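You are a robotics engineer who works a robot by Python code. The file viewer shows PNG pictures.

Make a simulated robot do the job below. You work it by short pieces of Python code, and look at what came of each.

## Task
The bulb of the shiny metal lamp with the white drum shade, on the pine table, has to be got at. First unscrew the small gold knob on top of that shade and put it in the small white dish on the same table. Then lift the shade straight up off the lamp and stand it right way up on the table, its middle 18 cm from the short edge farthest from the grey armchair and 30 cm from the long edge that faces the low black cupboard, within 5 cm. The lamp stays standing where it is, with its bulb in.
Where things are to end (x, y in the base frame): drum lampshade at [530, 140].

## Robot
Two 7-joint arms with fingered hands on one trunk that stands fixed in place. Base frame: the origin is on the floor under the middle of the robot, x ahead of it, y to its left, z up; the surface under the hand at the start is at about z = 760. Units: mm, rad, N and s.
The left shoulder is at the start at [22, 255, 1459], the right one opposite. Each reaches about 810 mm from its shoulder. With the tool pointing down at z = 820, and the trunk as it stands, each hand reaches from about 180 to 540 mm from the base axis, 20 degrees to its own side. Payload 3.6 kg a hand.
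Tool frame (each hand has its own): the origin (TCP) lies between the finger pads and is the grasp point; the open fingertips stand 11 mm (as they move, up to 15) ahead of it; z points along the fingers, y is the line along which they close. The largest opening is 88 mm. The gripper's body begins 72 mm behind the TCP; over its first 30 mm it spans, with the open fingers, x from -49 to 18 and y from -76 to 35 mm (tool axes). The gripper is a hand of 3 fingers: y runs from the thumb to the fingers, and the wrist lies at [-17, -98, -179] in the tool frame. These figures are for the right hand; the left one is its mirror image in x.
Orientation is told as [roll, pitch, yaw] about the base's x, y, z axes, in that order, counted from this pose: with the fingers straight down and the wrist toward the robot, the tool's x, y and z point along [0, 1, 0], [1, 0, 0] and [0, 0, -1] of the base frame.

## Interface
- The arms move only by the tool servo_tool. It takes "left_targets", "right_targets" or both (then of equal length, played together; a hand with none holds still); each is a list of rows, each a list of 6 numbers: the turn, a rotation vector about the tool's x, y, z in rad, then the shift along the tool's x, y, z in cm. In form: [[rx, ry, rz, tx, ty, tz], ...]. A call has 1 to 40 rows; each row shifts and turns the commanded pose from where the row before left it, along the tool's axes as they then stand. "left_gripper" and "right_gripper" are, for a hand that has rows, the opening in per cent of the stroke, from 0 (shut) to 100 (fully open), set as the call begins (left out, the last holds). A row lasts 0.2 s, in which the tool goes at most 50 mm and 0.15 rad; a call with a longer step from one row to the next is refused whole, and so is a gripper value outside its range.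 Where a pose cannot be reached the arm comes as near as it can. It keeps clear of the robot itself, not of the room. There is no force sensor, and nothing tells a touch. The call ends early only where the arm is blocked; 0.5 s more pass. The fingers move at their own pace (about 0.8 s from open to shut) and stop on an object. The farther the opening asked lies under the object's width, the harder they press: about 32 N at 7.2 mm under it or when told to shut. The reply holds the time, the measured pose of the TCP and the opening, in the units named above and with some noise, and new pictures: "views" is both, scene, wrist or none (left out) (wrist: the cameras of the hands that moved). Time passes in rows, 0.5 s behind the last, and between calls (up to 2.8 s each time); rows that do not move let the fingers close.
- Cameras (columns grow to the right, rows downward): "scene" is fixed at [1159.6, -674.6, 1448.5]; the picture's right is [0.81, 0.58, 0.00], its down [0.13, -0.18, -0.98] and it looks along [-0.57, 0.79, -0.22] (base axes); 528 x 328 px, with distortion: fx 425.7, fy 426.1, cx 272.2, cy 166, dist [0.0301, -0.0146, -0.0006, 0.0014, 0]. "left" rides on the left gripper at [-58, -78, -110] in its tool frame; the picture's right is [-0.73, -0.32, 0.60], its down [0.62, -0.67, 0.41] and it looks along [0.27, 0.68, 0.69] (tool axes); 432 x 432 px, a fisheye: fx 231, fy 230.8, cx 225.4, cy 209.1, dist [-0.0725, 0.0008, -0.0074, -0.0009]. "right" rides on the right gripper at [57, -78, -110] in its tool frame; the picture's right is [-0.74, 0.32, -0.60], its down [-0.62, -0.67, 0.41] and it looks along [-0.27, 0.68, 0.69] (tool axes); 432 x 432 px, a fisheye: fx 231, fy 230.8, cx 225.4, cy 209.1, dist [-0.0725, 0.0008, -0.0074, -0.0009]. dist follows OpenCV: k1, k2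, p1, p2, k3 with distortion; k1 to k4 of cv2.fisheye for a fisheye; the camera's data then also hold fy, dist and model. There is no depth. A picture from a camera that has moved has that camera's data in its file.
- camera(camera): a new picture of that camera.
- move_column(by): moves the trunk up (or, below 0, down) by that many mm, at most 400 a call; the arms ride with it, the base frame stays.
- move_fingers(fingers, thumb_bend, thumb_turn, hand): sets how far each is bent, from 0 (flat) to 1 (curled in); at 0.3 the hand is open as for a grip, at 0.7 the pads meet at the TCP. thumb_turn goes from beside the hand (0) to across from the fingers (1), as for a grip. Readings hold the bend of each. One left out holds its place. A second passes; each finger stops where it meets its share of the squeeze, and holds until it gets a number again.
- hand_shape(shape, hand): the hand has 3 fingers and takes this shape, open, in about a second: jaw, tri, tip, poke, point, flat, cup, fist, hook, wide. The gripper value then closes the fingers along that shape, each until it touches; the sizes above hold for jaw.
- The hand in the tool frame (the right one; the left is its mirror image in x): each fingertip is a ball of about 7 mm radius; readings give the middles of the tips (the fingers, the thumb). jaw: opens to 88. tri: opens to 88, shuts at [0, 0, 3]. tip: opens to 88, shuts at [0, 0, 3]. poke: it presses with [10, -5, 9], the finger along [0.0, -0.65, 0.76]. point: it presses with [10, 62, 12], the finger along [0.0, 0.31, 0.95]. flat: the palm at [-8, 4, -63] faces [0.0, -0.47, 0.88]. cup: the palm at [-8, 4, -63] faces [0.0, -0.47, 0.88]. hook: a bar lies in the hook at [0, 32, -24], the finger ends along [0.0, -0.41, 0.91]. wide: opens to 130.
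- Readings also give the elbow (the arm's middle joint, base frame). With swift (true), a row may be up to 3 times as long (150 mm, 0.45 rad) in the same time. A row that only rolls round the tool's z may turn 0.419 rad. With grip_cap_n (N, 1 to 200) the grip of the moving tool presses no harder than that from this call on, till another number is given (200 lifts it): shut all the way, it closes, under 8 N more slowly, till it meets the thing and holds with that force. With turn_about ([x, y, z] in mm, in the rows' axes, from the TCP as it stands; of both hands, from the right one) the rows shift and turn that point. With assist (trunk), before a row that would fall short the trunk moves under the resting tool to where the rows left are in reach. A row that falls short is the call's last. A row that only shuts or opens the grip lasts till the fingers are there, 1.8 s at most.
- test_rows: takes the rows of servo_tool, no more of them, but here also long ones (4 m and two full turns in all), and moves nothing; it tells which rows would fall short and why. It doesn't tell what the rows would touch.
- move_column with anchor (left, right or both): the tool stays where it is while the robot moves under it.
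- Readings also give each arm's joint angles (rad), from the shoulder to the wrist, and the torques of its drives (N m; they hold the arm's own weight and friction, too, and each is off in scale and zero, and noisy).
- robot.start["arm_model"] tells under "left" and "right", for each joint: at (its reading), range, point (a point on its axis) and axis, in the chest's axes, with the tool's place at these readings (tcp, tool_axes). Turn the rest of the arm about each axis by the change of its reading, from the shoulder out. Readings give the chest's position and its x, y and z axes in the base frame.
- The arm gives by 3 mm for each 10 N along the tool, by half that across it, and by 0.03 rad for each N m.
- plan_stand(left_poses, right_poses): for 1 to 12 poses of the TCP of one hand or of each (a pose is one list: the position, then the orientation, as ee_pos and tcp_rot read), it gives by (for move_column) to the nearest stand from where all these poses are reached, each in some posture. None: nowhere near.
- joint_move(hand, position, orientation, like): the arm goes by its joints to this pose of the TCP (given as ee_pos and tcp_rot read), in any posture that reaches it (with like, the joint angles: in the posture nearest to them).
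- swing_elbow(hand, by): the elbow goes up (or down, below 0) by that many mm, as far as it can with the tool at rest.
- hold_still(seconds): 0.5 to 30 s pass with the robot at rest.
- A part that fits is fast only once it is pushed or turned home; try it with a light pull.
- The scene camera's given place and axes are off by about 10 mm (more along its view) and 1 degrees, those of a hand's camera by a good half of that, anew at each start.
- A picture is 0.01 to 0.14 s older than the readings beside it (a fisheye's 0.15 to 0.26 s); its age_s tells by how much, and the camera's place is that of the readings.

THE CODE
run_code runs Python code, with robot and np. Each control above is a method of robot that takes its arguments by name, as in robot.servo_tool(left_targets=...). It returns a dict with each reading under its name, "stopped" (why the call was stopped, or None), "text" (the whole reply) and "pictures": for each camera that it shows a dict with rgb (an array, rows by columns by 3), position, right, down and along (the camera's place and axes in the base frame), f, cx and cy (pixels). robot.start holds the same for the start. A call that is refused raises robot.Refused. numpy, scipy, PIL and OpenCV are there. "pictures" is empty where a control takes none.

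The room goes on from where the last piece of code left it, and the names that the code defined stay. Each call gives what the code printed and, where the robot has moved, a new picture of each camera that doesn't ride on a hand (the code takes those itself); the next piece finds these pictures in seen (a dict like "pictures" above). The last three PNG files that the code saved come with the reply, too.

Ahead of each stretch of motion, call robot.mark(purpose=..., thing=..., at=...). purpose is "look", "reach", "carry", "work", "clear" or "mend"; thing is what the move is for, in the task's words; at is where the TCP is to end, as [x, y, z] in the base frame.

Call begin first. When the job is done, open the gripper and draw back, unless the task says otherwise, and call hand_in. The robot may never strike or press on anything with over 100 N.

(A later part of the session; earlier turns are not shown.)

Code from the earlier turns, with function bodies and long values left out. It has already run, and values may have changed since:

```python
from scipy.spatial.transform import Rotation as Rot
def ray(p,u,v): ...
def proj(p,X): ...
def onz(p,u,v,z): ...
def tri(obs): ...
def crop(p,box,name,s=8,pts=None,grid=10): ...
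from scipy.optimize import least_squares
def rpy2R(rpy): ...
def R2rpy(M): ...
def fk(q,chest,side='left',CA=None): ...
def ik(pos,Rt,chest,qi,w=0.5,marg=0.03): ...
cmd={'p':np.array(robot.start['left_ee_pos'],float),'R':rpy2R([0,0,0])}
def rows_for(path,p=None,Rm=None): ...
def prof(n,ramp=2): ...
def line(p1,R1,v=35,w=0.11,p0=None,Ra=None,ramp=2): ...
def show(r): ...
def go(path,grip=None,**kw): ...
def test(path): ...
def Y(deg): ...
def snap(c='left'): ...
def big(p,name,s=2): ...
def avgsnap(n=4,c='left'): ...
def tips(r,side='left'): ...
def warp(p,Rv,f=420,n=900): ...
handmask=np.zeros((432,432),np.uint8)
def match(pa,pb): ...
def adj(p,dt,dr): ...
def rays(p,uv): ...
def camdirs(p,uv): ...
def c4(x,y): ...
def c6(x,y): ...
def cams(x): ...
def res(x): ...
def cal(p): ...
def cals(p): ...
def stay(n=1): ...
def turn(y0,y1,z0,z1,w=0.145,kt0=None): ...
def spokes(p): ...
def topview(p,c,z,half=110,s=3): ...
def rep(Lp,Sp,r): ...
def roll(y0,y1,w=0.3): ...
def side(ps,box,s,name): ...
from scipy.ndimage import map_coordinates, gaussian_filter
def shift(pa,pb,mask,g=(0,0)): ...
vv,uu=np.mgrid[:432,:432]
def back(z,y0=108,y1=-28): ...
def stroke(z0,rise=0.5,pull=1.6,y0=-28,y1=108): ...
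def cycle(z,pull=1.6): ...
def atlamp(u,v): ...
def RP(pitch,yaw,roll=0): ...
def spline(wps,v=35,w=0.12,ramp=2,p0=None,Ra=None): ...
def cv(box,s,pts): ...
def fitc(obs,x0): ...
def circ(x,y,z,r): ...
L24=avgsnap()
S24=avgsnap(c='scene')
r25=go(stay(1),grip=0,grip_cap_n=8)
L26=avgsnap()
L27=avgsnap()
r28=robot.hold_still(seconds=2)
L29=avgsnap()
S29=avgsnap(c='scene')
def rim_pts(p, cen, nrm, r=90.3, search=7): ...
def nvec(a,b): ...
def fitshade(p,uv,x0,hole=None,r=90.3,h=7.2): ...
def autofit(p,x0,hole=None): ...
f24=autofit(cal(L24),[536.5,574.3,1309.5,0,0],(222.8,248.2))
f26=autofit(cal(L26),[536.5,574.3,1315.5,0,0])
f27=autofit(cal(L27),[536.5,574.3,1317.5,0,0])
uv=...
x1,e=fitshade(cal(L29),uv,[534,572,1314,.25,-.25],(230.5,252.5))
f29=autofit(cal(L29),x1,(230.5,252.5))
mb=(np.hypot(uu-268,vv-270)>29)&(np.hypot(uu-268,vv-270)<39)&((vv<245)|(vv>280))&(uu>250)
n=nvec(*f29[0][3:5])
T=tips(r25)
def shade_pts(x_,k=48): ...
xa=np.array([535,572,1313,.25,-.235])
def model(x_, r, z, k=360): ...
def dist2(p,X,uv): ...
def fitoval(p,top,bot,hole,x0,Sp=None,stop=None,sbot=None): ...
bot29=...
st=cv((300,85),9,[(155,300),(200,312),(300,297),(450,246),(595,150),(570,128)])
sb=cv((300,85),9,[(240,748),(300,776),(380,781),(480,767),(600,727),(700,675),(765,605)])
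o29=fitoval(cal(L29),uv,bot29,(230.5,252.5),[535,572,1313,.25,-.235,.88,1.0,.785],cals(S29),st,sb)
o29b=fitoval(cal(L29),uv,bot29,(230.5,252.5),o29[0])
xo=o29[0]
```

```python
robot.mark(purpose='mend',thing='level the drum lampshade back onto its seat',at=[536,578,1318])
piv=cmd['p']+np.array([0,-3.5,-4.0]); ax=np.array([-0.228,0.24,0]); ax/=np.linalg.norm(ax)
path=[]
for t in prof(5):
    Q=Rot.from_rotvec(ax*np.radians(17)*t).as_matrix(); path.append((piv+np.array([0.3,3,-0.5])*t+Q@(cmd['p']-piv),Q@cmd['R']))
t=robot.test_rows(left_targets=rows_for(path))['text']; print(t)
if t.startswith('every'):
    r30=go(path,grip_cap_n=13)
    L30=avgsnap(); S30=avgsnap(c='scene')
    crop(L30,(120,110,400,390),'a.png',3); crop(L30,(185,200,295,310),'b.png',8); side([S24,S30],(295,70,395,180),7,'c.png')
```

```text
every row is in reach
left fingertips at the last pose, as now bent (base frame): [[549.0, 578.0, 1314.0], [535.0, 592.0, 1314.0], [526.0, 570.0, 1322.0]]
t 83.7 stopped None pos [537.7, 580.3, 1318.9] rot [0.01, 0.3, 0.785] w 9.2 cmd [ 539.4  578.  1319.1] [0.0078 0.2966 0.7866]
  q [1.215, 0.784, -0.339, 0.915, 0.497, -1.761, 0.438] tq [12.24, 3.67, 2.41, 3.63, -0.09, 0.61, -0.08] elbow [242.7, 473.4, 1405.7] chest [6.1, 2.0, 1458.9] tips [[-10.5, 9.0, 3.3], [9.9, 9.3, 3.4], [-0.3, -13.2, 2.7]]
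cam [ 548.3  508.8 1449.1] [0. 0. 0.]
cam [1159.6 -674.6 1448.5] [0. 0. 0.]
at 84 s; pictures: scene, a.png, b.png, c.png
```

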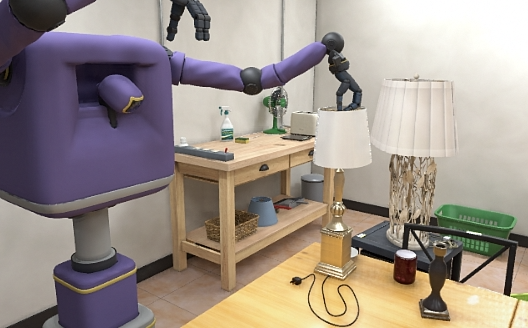

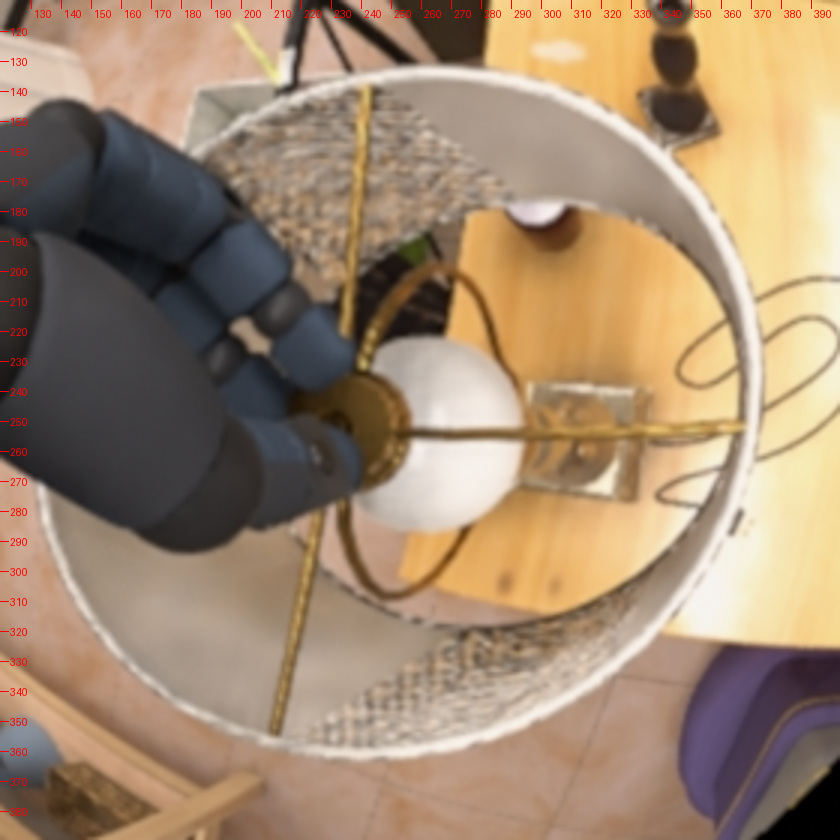

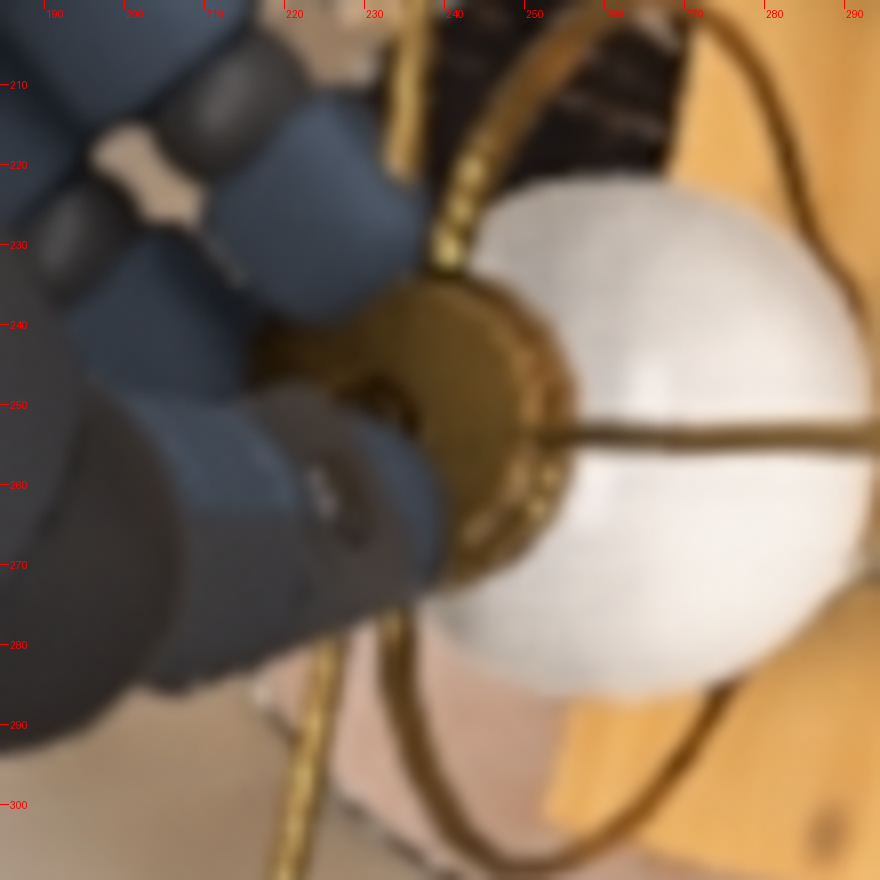

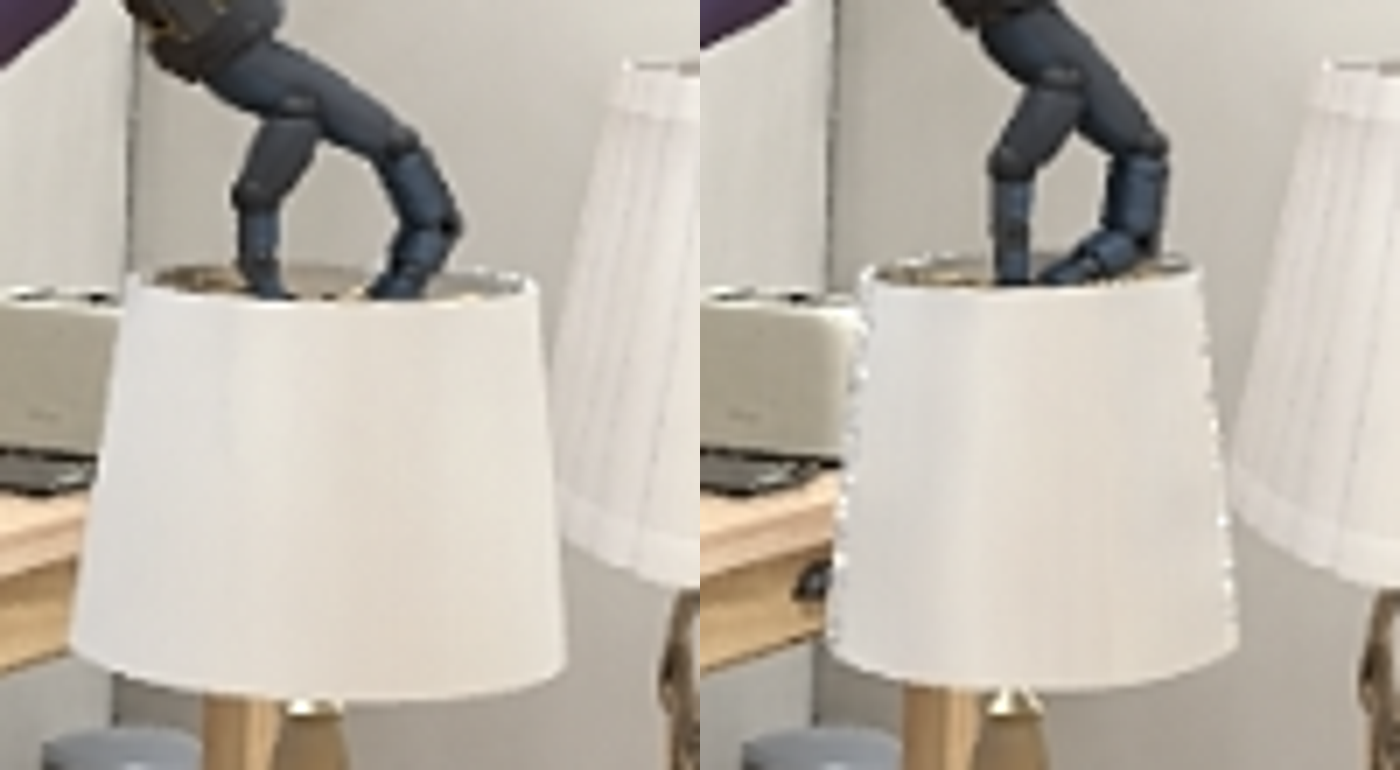

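```python
Q=Rot.from_rotvec(ax*np.radians(2)).as_matrix()
r31=go([(cmd['p']+[0,0,-2.5],Q@cmd['R']),(cmd['p']+[0,0,-4.5],Q@cmd['R'])],grip_cap_n=5)
r32=go(stay(2),grip=55)
L32=avgsnap(); S32=avgsnap(c='scene')
crop(L32,(120,110,400,390),'a.png',3); crop(L32,(185,200,295,310),'b.png',8); side([S24,S32],(295,70,395,180),7,'c.png')
```

```text
t 84.6 stopped None pos [537.7, 580.6, 1317.6] rot [0.004, 0.328, 0.786] w 8.1 cmd [ 539.4  578.  1314.6] [0.0088 0.3315 0.7869]
  q [1.244, 0.771, -0.344, 0.852, 0.496, -1.758, 0.417] tq [9.5, 2.89, 1.72, 2.42, 0.25, -0.03, -0.11] elbow [249.3, 463.3, 1409.0] chest [5.7, 1.7, 1459.0] tips [[-10.2, 7.2, 1.8], [10.8, 7.8, 2.6], [-0.7, -13.5, 1.9]]
t 86.8 stopped None pos [535.4, 579.9, 1315.3] rot [0.008, 0.333, 0.786] w 49.1 cmd [ 539.4  578.  1314.6] [0.0088 0.3315 0.7869]
  q [1.236, 0.773, -0.342, 0.86, 0.497, -1.761, 0.421] tq [11.72, 4.1, 2.61, 3.48, 0.07, 0.37, -0.03] elbow [248.0, 466.7, 1409.3] chest [6.0, 1.9, 1458.9] tips [[-10.2, 32.7, 3.9], [10.6, 32.5, 4.1], [0.1, -32.7, 1.9]]
cam [ 549.8    511.675 1444.9  ] [0.     0.0433 0.    ]
cam [1159.6 -674.6 1448.5] [0. 0. 0.]
at 87 s; pictures: scene, a.png, b.png, c.png
```

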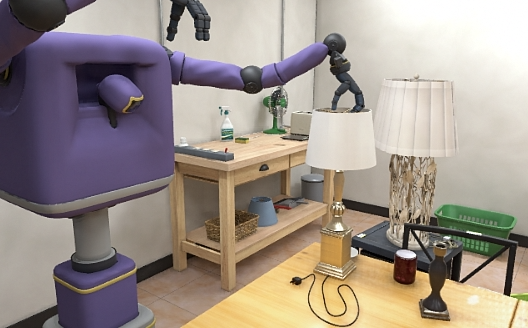

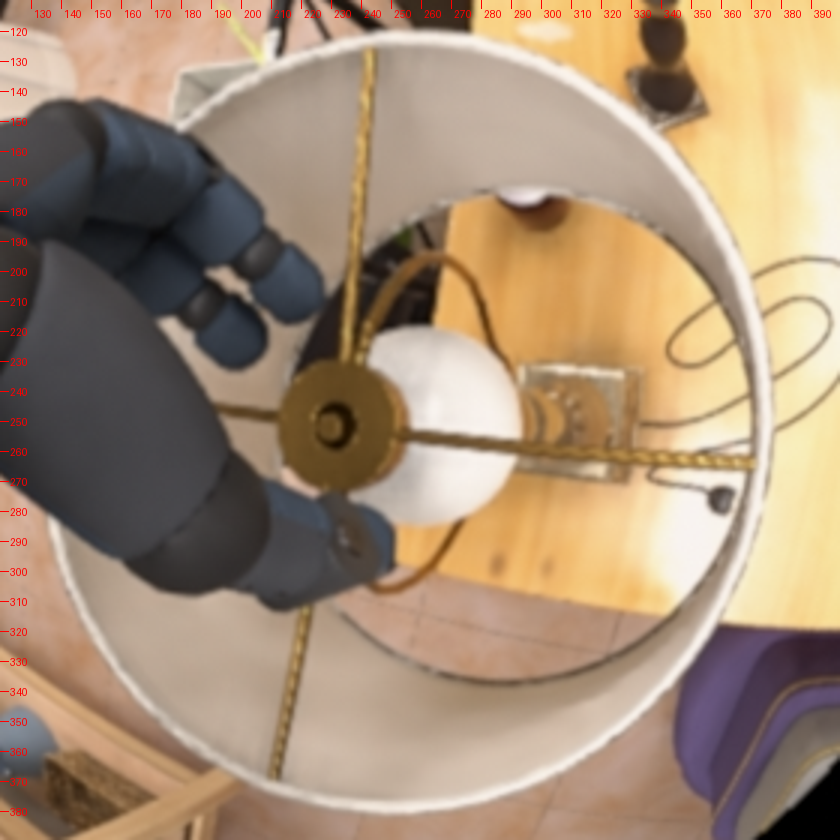

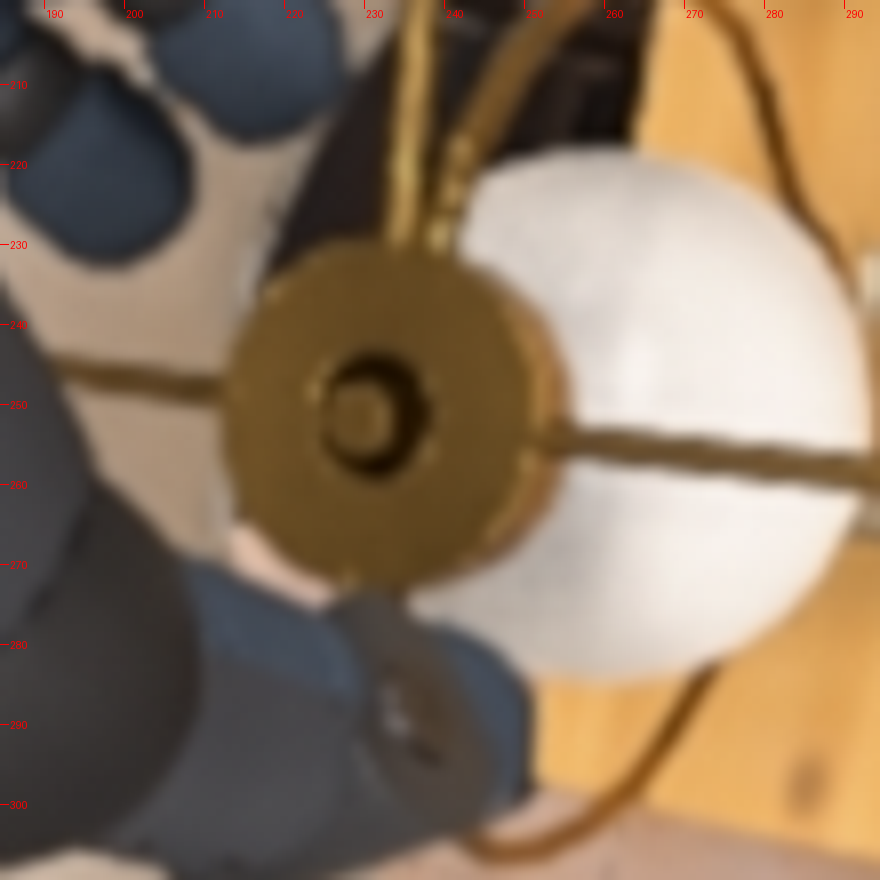

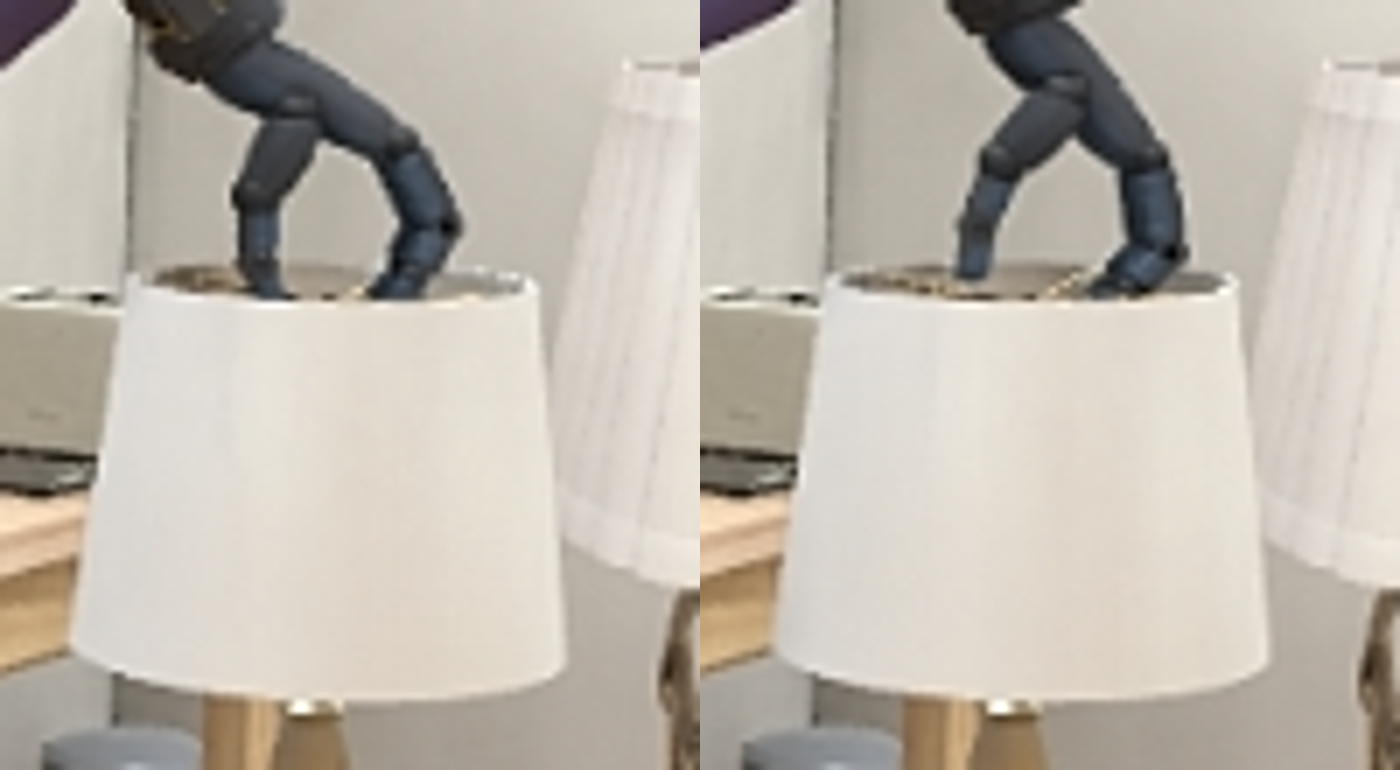

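```python
AX=np.array([535.5,574.5]); off=np.array([3.2,-0.4,0]); hd=np.array([1,1,0])/np.sqrt(2)
def wallpt(z): return np.r_[AX,z]-hd*(90.3+(1316-(z-2.5))*0.131)
Rg=RP(-10,45)
G=wallpt(1280)+off; Hv=wallpt(1340)+off-hd*2
pa=spline([(cmd['p']+[-3,-3,32],RP(15,45)),([505,542,1356],RP(2,45)),(Hv,Rg)],v=28,w=0.12)
pb=line(G,Rg,p0=Hv,Ra=Rg,v=18)
pc=line(G+[0,0,205],Rg,p0=G,Ra=Rg,v=48)
print(G,Hv,len(pa),len(pb),len(pc))
for yw in(0,-15):
    h=np.array([np.cos(np.radians(yw)),np.sin(np.radians(yw)),0]); E=np.array([533,140,897])-95*h
    pd=spline([([455,330,1470],RP(-10,28)),([445,230,1280],RP(-10,(12+yw))),(E+[0,8,90],RP(-10,yw)),(E,RP(-10,yw))],p0=pc[-1][0],Ra=Rg,v=150,w=.3,ramp=0)
    test(pa+pb+pc+pd)
```

```text
[ 471.282  506.682 1280.   ] [ 475.4256  510.8256 1340.    ] 7 6 7
every row is in reach
left fingertips at the last pose, as now bent (base frame): [[467.0, 131.0, 900.0], [467.0, 151.0, 900.0], [402.0, 141.0, 890.0]]
every row is in reach
left fingertips at the last pose, as now bent (base frame): [[466.0, 148.0, 899.0], [472.0, 167.0, 899.0], [407.0, 174.0, 890.0]]
at 87 s; pictures: scene
```

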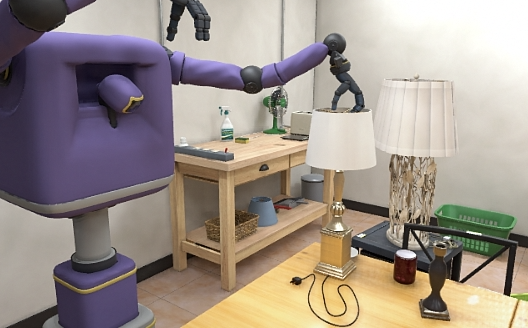

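```python
robot.mark(purpose='mend',thing='grip the drum lampshade anew by its rim',at=[468,507,1280])
r33=go(pa,grip=42,grip_cap_n=20)
L33=avgsnap(); S33=avgsnap(c='scene')
f33=autofit(cal(L33),[536.5,574.3,1309.5,0,0]); print(f33[:2])
crop(cal(L33),(150,120,380,330),'a.png',4,pts=np.r_[tips(r33),shade_pts(np.array([535.5,574.5,1309.5,0,0]))[:48]])
crop(cals(S33),(285,55,385,135),'b.png',9,pts=tips(r33))
```

```text
t 89.4 stopped None pos [471.8, 512.2, 1338.5] rot [0.0, -0.168, 0.784] w 37.0 cmd [ 475.4  510.8 1340. ] [ 0.     -0.1745  0.7854]
  q [0.62, 0.995, -0.126, 1.934, 0.459, -1.813, 0.89] tq [8.15, 8.44, 4.89, 1.33, -0.23, 0.67, -0.09] elbow [145.0, 514.2, 1332.9] chest [5.6, 3.1, 1456.2] tips [[-10.0, 26.0, 3.3], [9.8, 25.5, 3.7], [0.0, -26.2, 2.3]]
cam [ 443.8  404.1 1435. ] [0. 0. 0.]
cam [1159.6 -674.6 1448.5] [0. 0. 0.]
(array([ 534.722 ,  573.4886, 1311.6949,   -0.0009,    0.0153]), np.float64(0.2038234150164513))
at 89 s; pictures: scene, a.png, b.png
```

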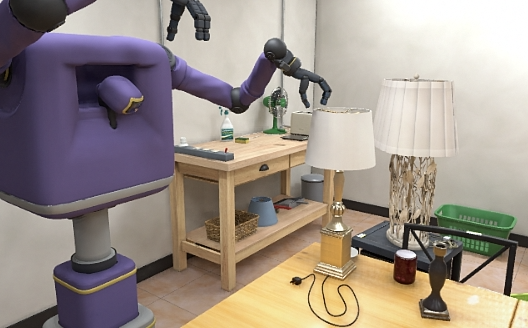

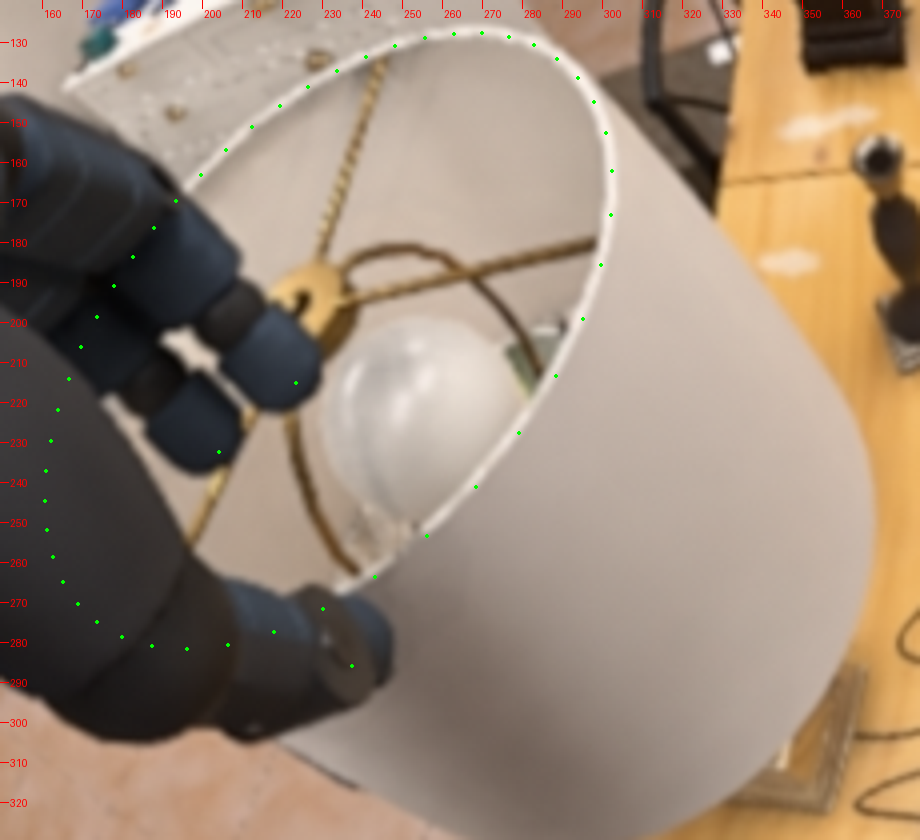

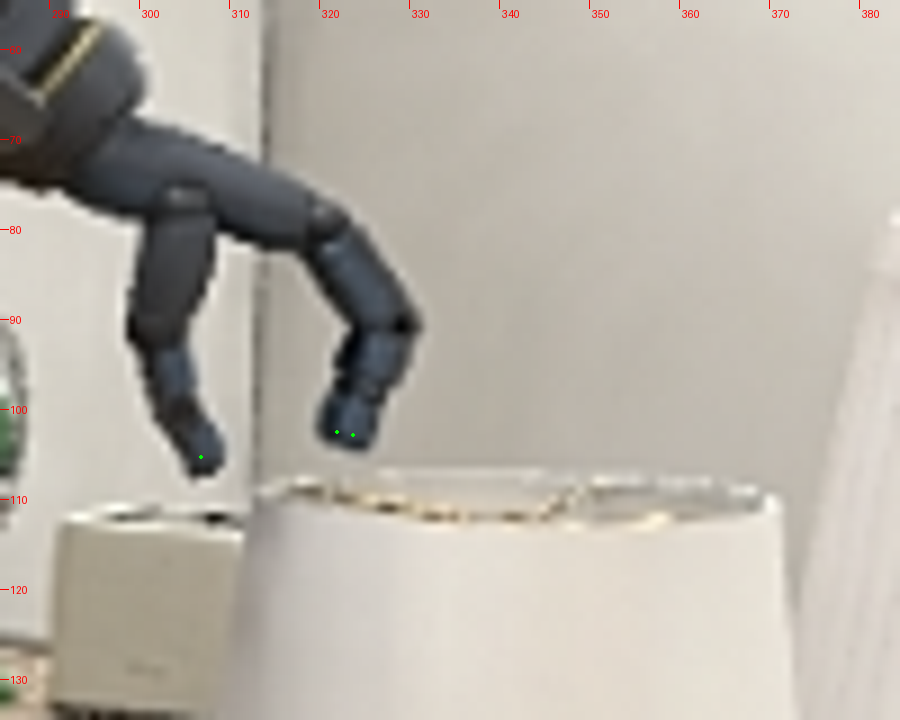

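```python
G=G+np.array([0,-1,-2])
r34=go(line(G,Rg,v=18))
S34=avgsnap(c='scene')
r35=go(stay(1),grip=0)
L35=avgsnap(); S35=avgsnap(c='scene')
crop(cal(L35),(150,100,380,330),'a.png',4); side([S34,S35],(290,70,390,180),7,'b.png')
```

```text
t 91.7 stopped None pos [467.5, 506.9, 1277.9] rot [0.0, -0.168, 0.784] w 37.0 cmd [ 471.3  505.7 1278. ] [ 0.     -0.1745  0.7854]
  q [0.421, 0.976, -0.096, 1.965, 0.394, -1.698, 0.963] tq [7.37, 8.65, 4.39, 1.83, -0.32, 0.62, -0.07] elbow [120.8, 511.8, 1306.3] chest [5.4, 3.1, 1456.2] tips [[-10.0, 26.0, 3.3], [9.8, 25.5, 3.7], [0.0, -26.2, 2.3]]
cam [1159.6 -674.6 1448.5] [0. 0. 0.]
t 94.4 stopped None pos [466.7, 505.9, 1277.9] rot [0.0, -0.167, 0.784] w 3.0 cmd [ 471.3  505.7 1278. ] [ 0.     -0.1745  0.7854]
  q [0.417, 0.976, -0.094, 1.965, 0.394, -1.696, 0.963] tq [7.45, 8.8, 4.89, 2.11, -0.4, 0.49, -0.01] elbow [121.2, 512.1, 1305.8] chest [5.6, 3.2, 1456.2] tips [[-9.2, 4.1, 1.8], [9.7, 3.7, 1.4], [-0.4, -9.9, 1.1]]
cam [ 440.   398.8 1372.5] [0. 0. 0.]
cam [1159.6 -674.6 1448.5] [0. 0. 0.]
at 94 s; pictures: scene, a.png, b.png
```

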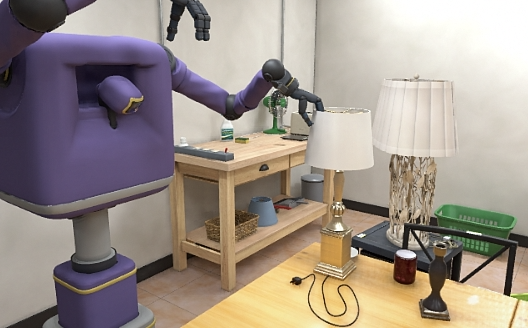

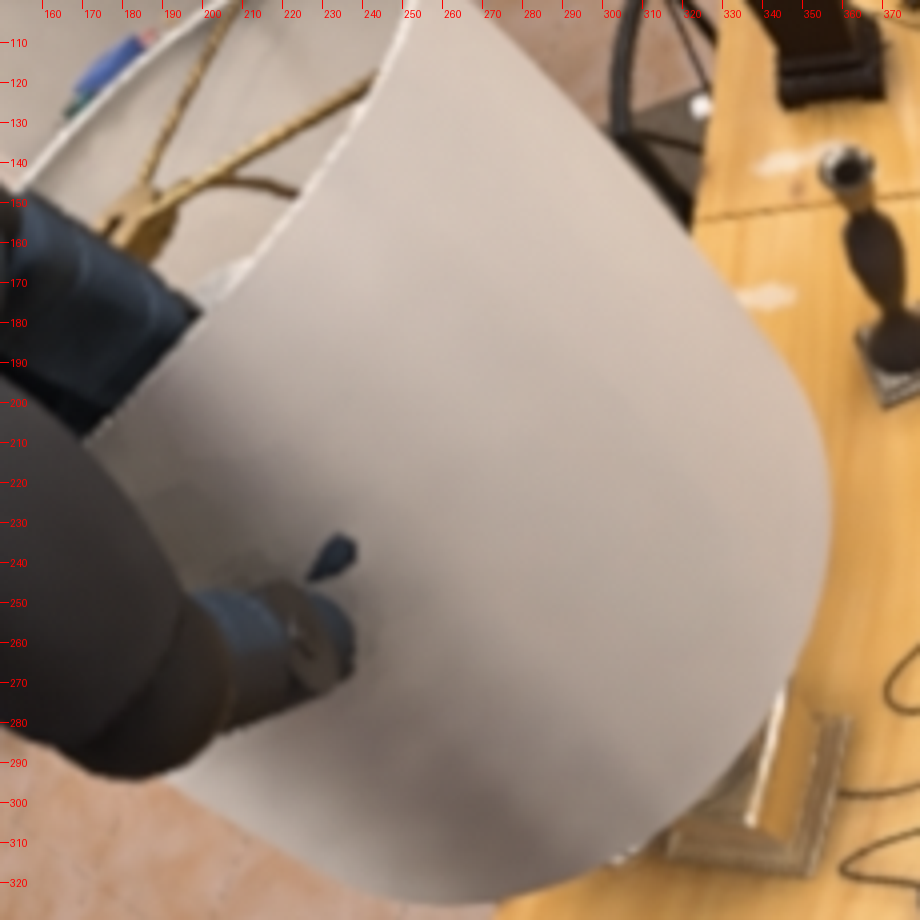

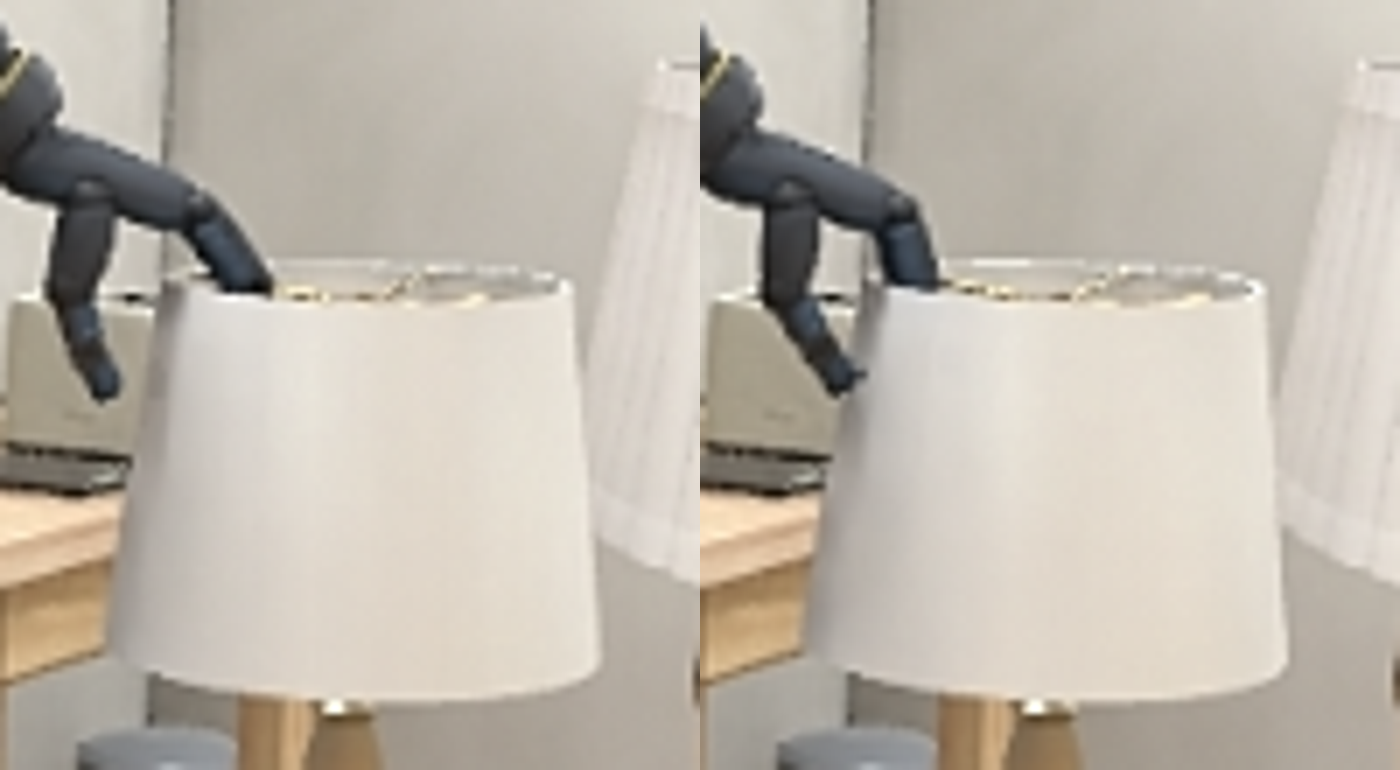

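```python
robot.mark(purpose='carry',thing='drum lampshade',at=[437,140,897])
r36=go(line(cmd['p']+[0,0,15],Rg,v=4))
L36=avgsnap(); S36=avgsnap(c='scene')
side([L35,L36],(130,60,380,330),3,'a.png'); side([S35,S36],(290,70,390,180),7,'b.png')
```

```text
t 95.9 stopped None pos [468.5, 507.1, 1292.8] rot [-0.002, -0.17, 0.785] w 1.4 cmd [ 471.3  505.7 1293. ] [ 0.     -0.1745  0.7854]
  q [0.459, 0.981, -0.094, 1.969, 0.41, -1.731, 0.949] tq [8.07, 9.45, 5.16, 2.05, -0.5, 0.69, 0.0] elbow [123.6, 511.2, 1309.4] chest [5.6, 3.3, 1456.2] tips [[-9.4, 3.8, 2.7], [10.1, 3.2, 3.7], [0.0, -10.7, 1.4]]
cam [ 440.   399.8 1388.8] [0. 0. 0.]
cam [1159.6 -674.6 1448.5] [0. 0. 0.]
at 96 s; pictures: scene, a.png, b.png
```

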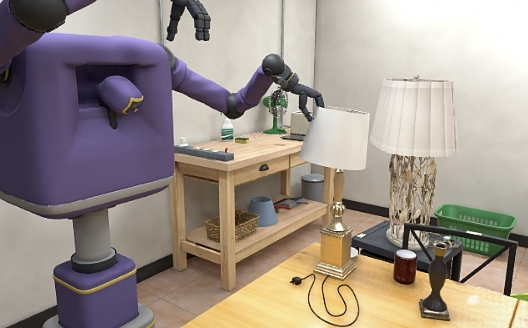

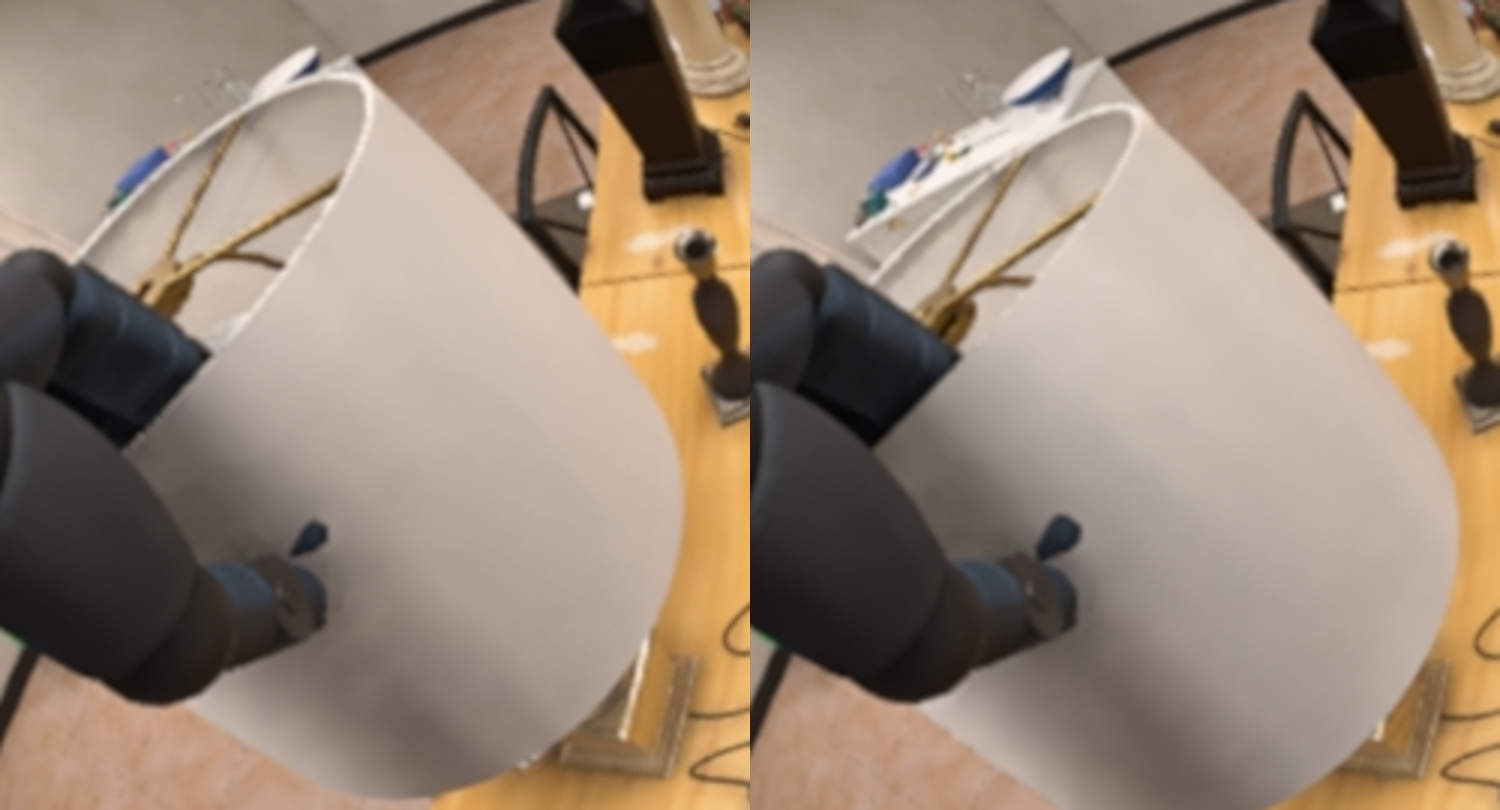

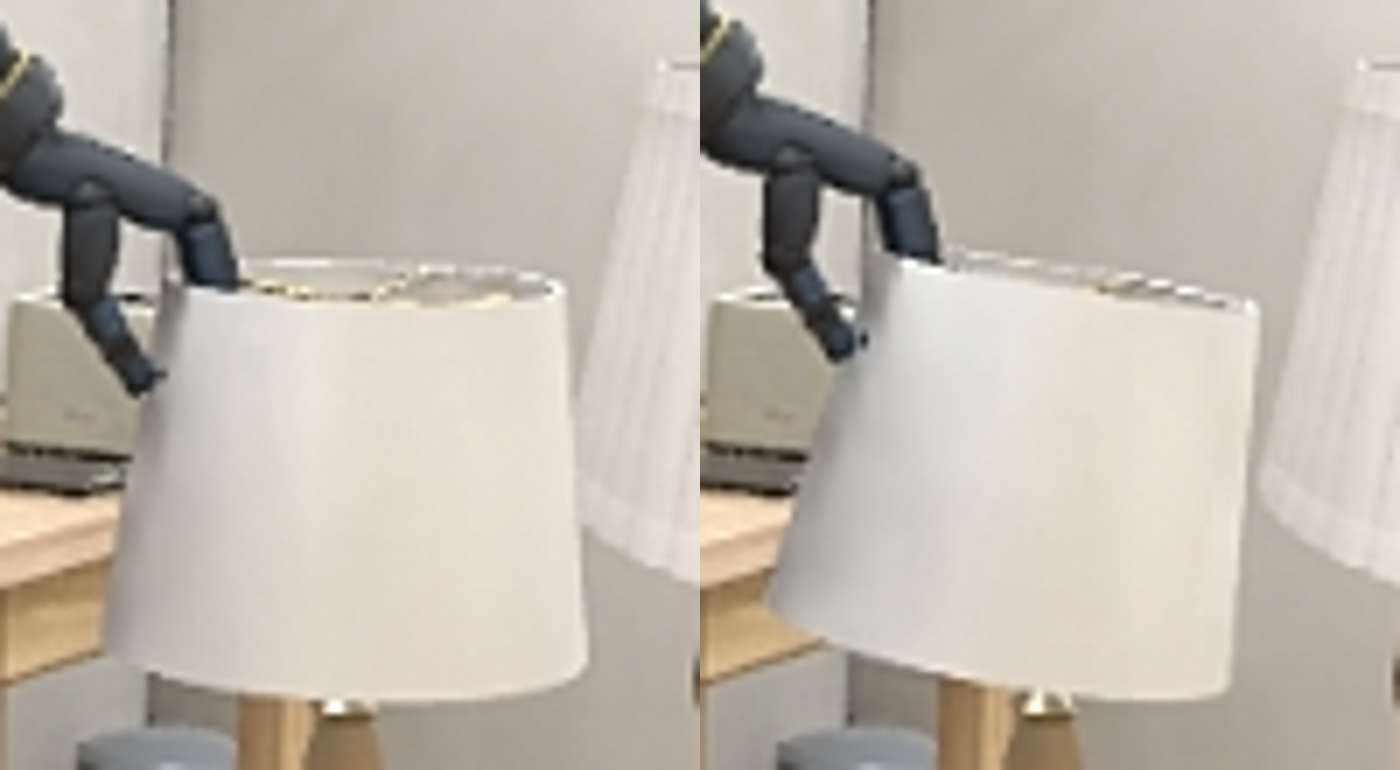

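```python
Rg2=RP(-24,45)
r37=go(line(cmd['p']-hd*1.0,Rg2,w=0.06),grip=0,grip_cap_n=28)
L37=avgsnap(); S37=avgsnap(c='scene')
side([L36,L37],(130,60,380,330),3,'a.png'); side([S36,S37],(285,70,385,180),7,'b.png')
```

```text
t 97.7 stopped None pos [467.1, 506.9, 1293.5] rot [-0.001, -0.416, 0.787] w 0.0 cmd [ 470.6  505.  1293. ] [-0.     -0.4189  0.7854]
  q [0.297, 1.005, -0.096, 2.1, 0.168, -1.6, 1.066] tq [6.71, 9.88, 5.21, 2.33, -0.86, 0.72, 0.05] elbow [100.8, 516.5, 1304.0] chest [5.4, 3.3, 1456.2] tips [[-10.0, 3.0, 4.0], [10.7, 3.2, 4.4], [0.0, -9.5, 0.9]]
cam [ 425.7  385.1 1362.4] [0. 0. 0.]
cam [1159.6 -674.6 1448.5] [0. 0. 0.]
at 98 s; pictures: scene, a.png, b.png
```

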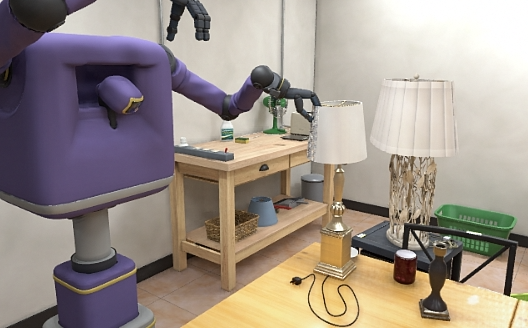

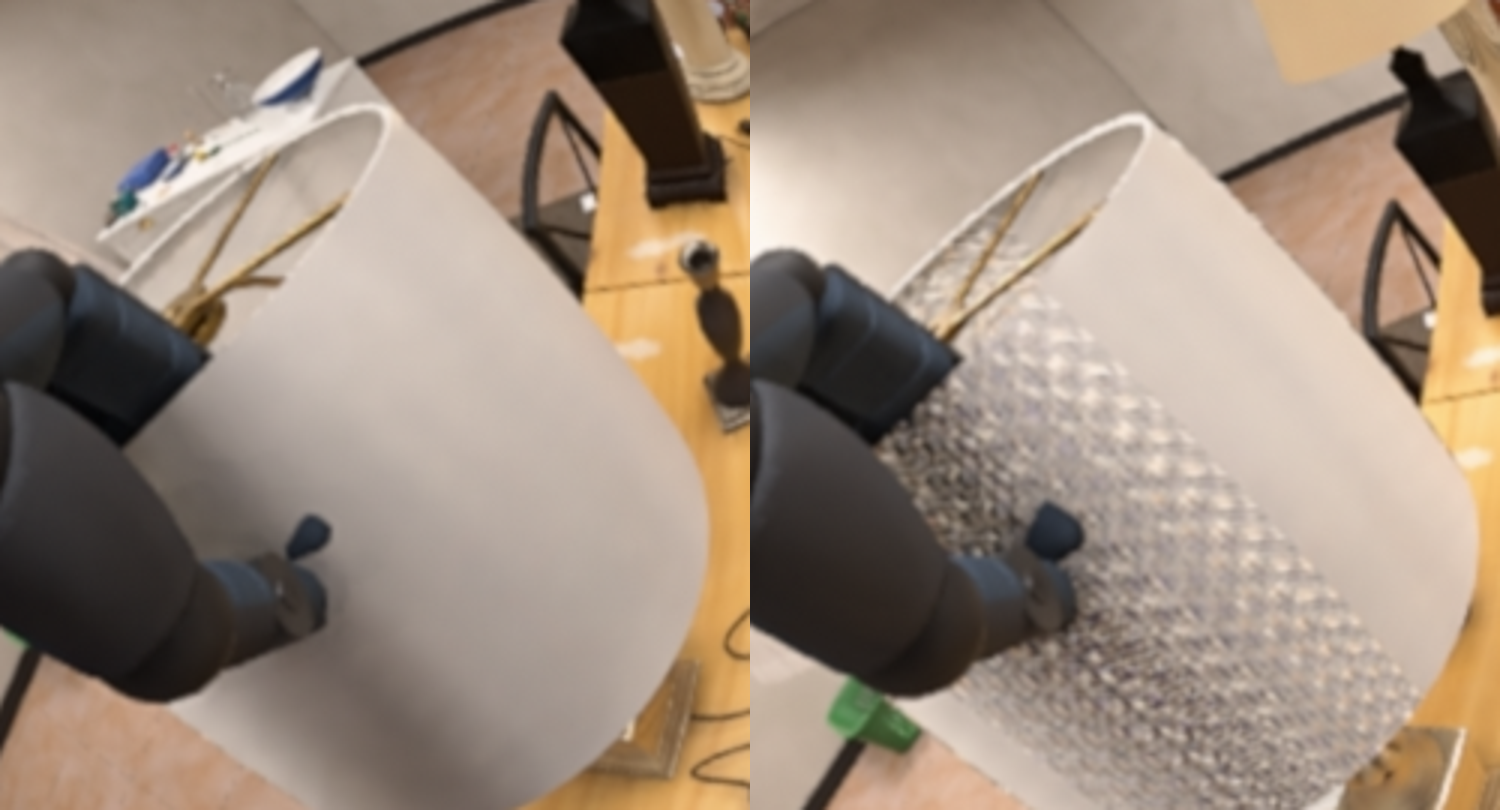

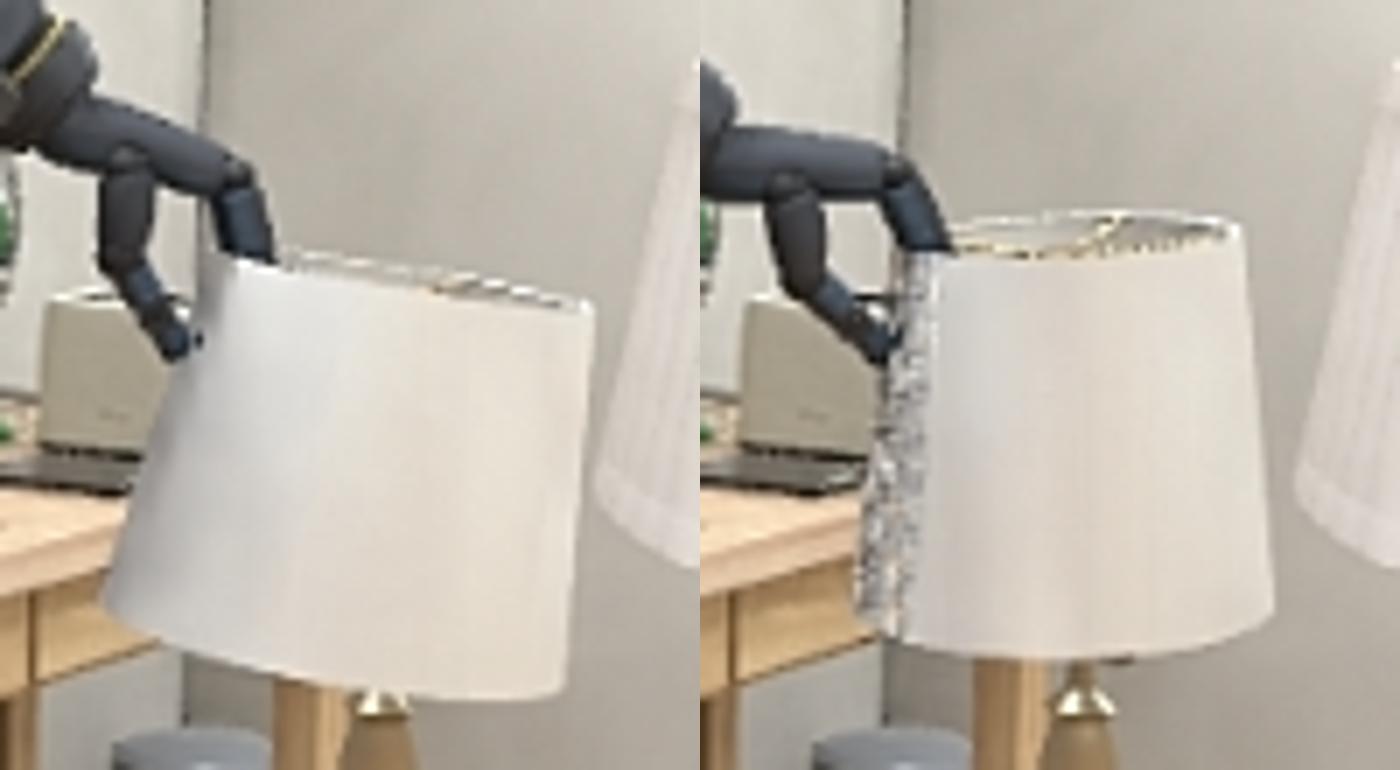

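```python
PT=-23
Top=cmd['p']+[0,0,187]
pc=line(Top,RP(PT,45),v=28)
def place_path(yw,v=42,w=.1,ramp=3,zend=960):
    h=np.array([np.cos(np.radians(yw)),np.sin(np.radians(yw)),0]); E=np.array([533,139,zend])-95*h
    return E,spline([([468,400,1474],RP(PT,36)),([465,310,1420],RP(PT,18)),([458,225,1230],RP(PT,yw+6)),(E,RP(PT,yw))],p0=Top,Ra=RP(PT,45),v=v,w=w,ramp=ramp)
for yw in(-10,-25):
    E,pd=place_path(yw); pe=line(E-[0,0,68],RP(PT,yw),p0=E,Ra=RP(PT,yw),v=70)
    print(yw,E,len(pc),len(pd)); test(pc+pd+pe)
```

```text
-10 [439.4433 155.4966 960.    ] 9 21
every row is in reach
left fingertips at the last pose, as now bent (base frame): [[439.0, 146.0, 890.0], [442.0, 165.0, 890.0], [427.0, 158.0, 888.0]]
-25 [446.9008 179.1487 960.    ] 9 23
every row is in reach
left fingertips at the last pose, as now bent (base frame): [[443.0, 169.0, 890.0], [452.0, 187.0, 890.0], [436.0, 183.0, 888.0]]
at 98 s; pictures: scene
```

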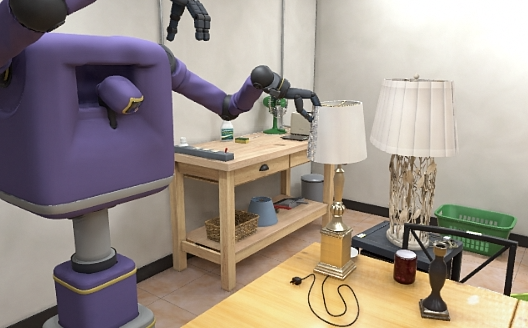

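```python
r38=go(pc)
L38=avgsnap(); S38=avgsnap(c='scene')
side([L37,L38],(130,60,400,360),2,'a.png'); crop(S38,(265,10,395,200),'b.png',5)
```

```text
t 100.0 stopped None pos [466.9, 507.2, 1480.2] rot [0.0, -0.404, 0.786] w 0.0 cmd [ 470.6  505.  1480. ] [-0.     -0.4014  0.7854]
  q [0.997, 0.977, -0.223, 1.977, 0.351, -1.963, 0.749] tq [9.48, 4.78, 3.88, 0.64, -0.43, 0.85, -0.05] elbow [189.7, 512.0, 1380.2] chest [7.0, 1.2, 1457.5] tips [[-10.1, 1.8, 2.5], [9.6, 2.1, 3.3], [0.0, -9.5, 0.9]]
cam [ 426.8  385.3 1550. ] [0. 0. 0.]
cam [1159.6 -674.6 1448.5] [0. 0. 0.]
at 100 s; pictures: scene, a.png, b.png
```

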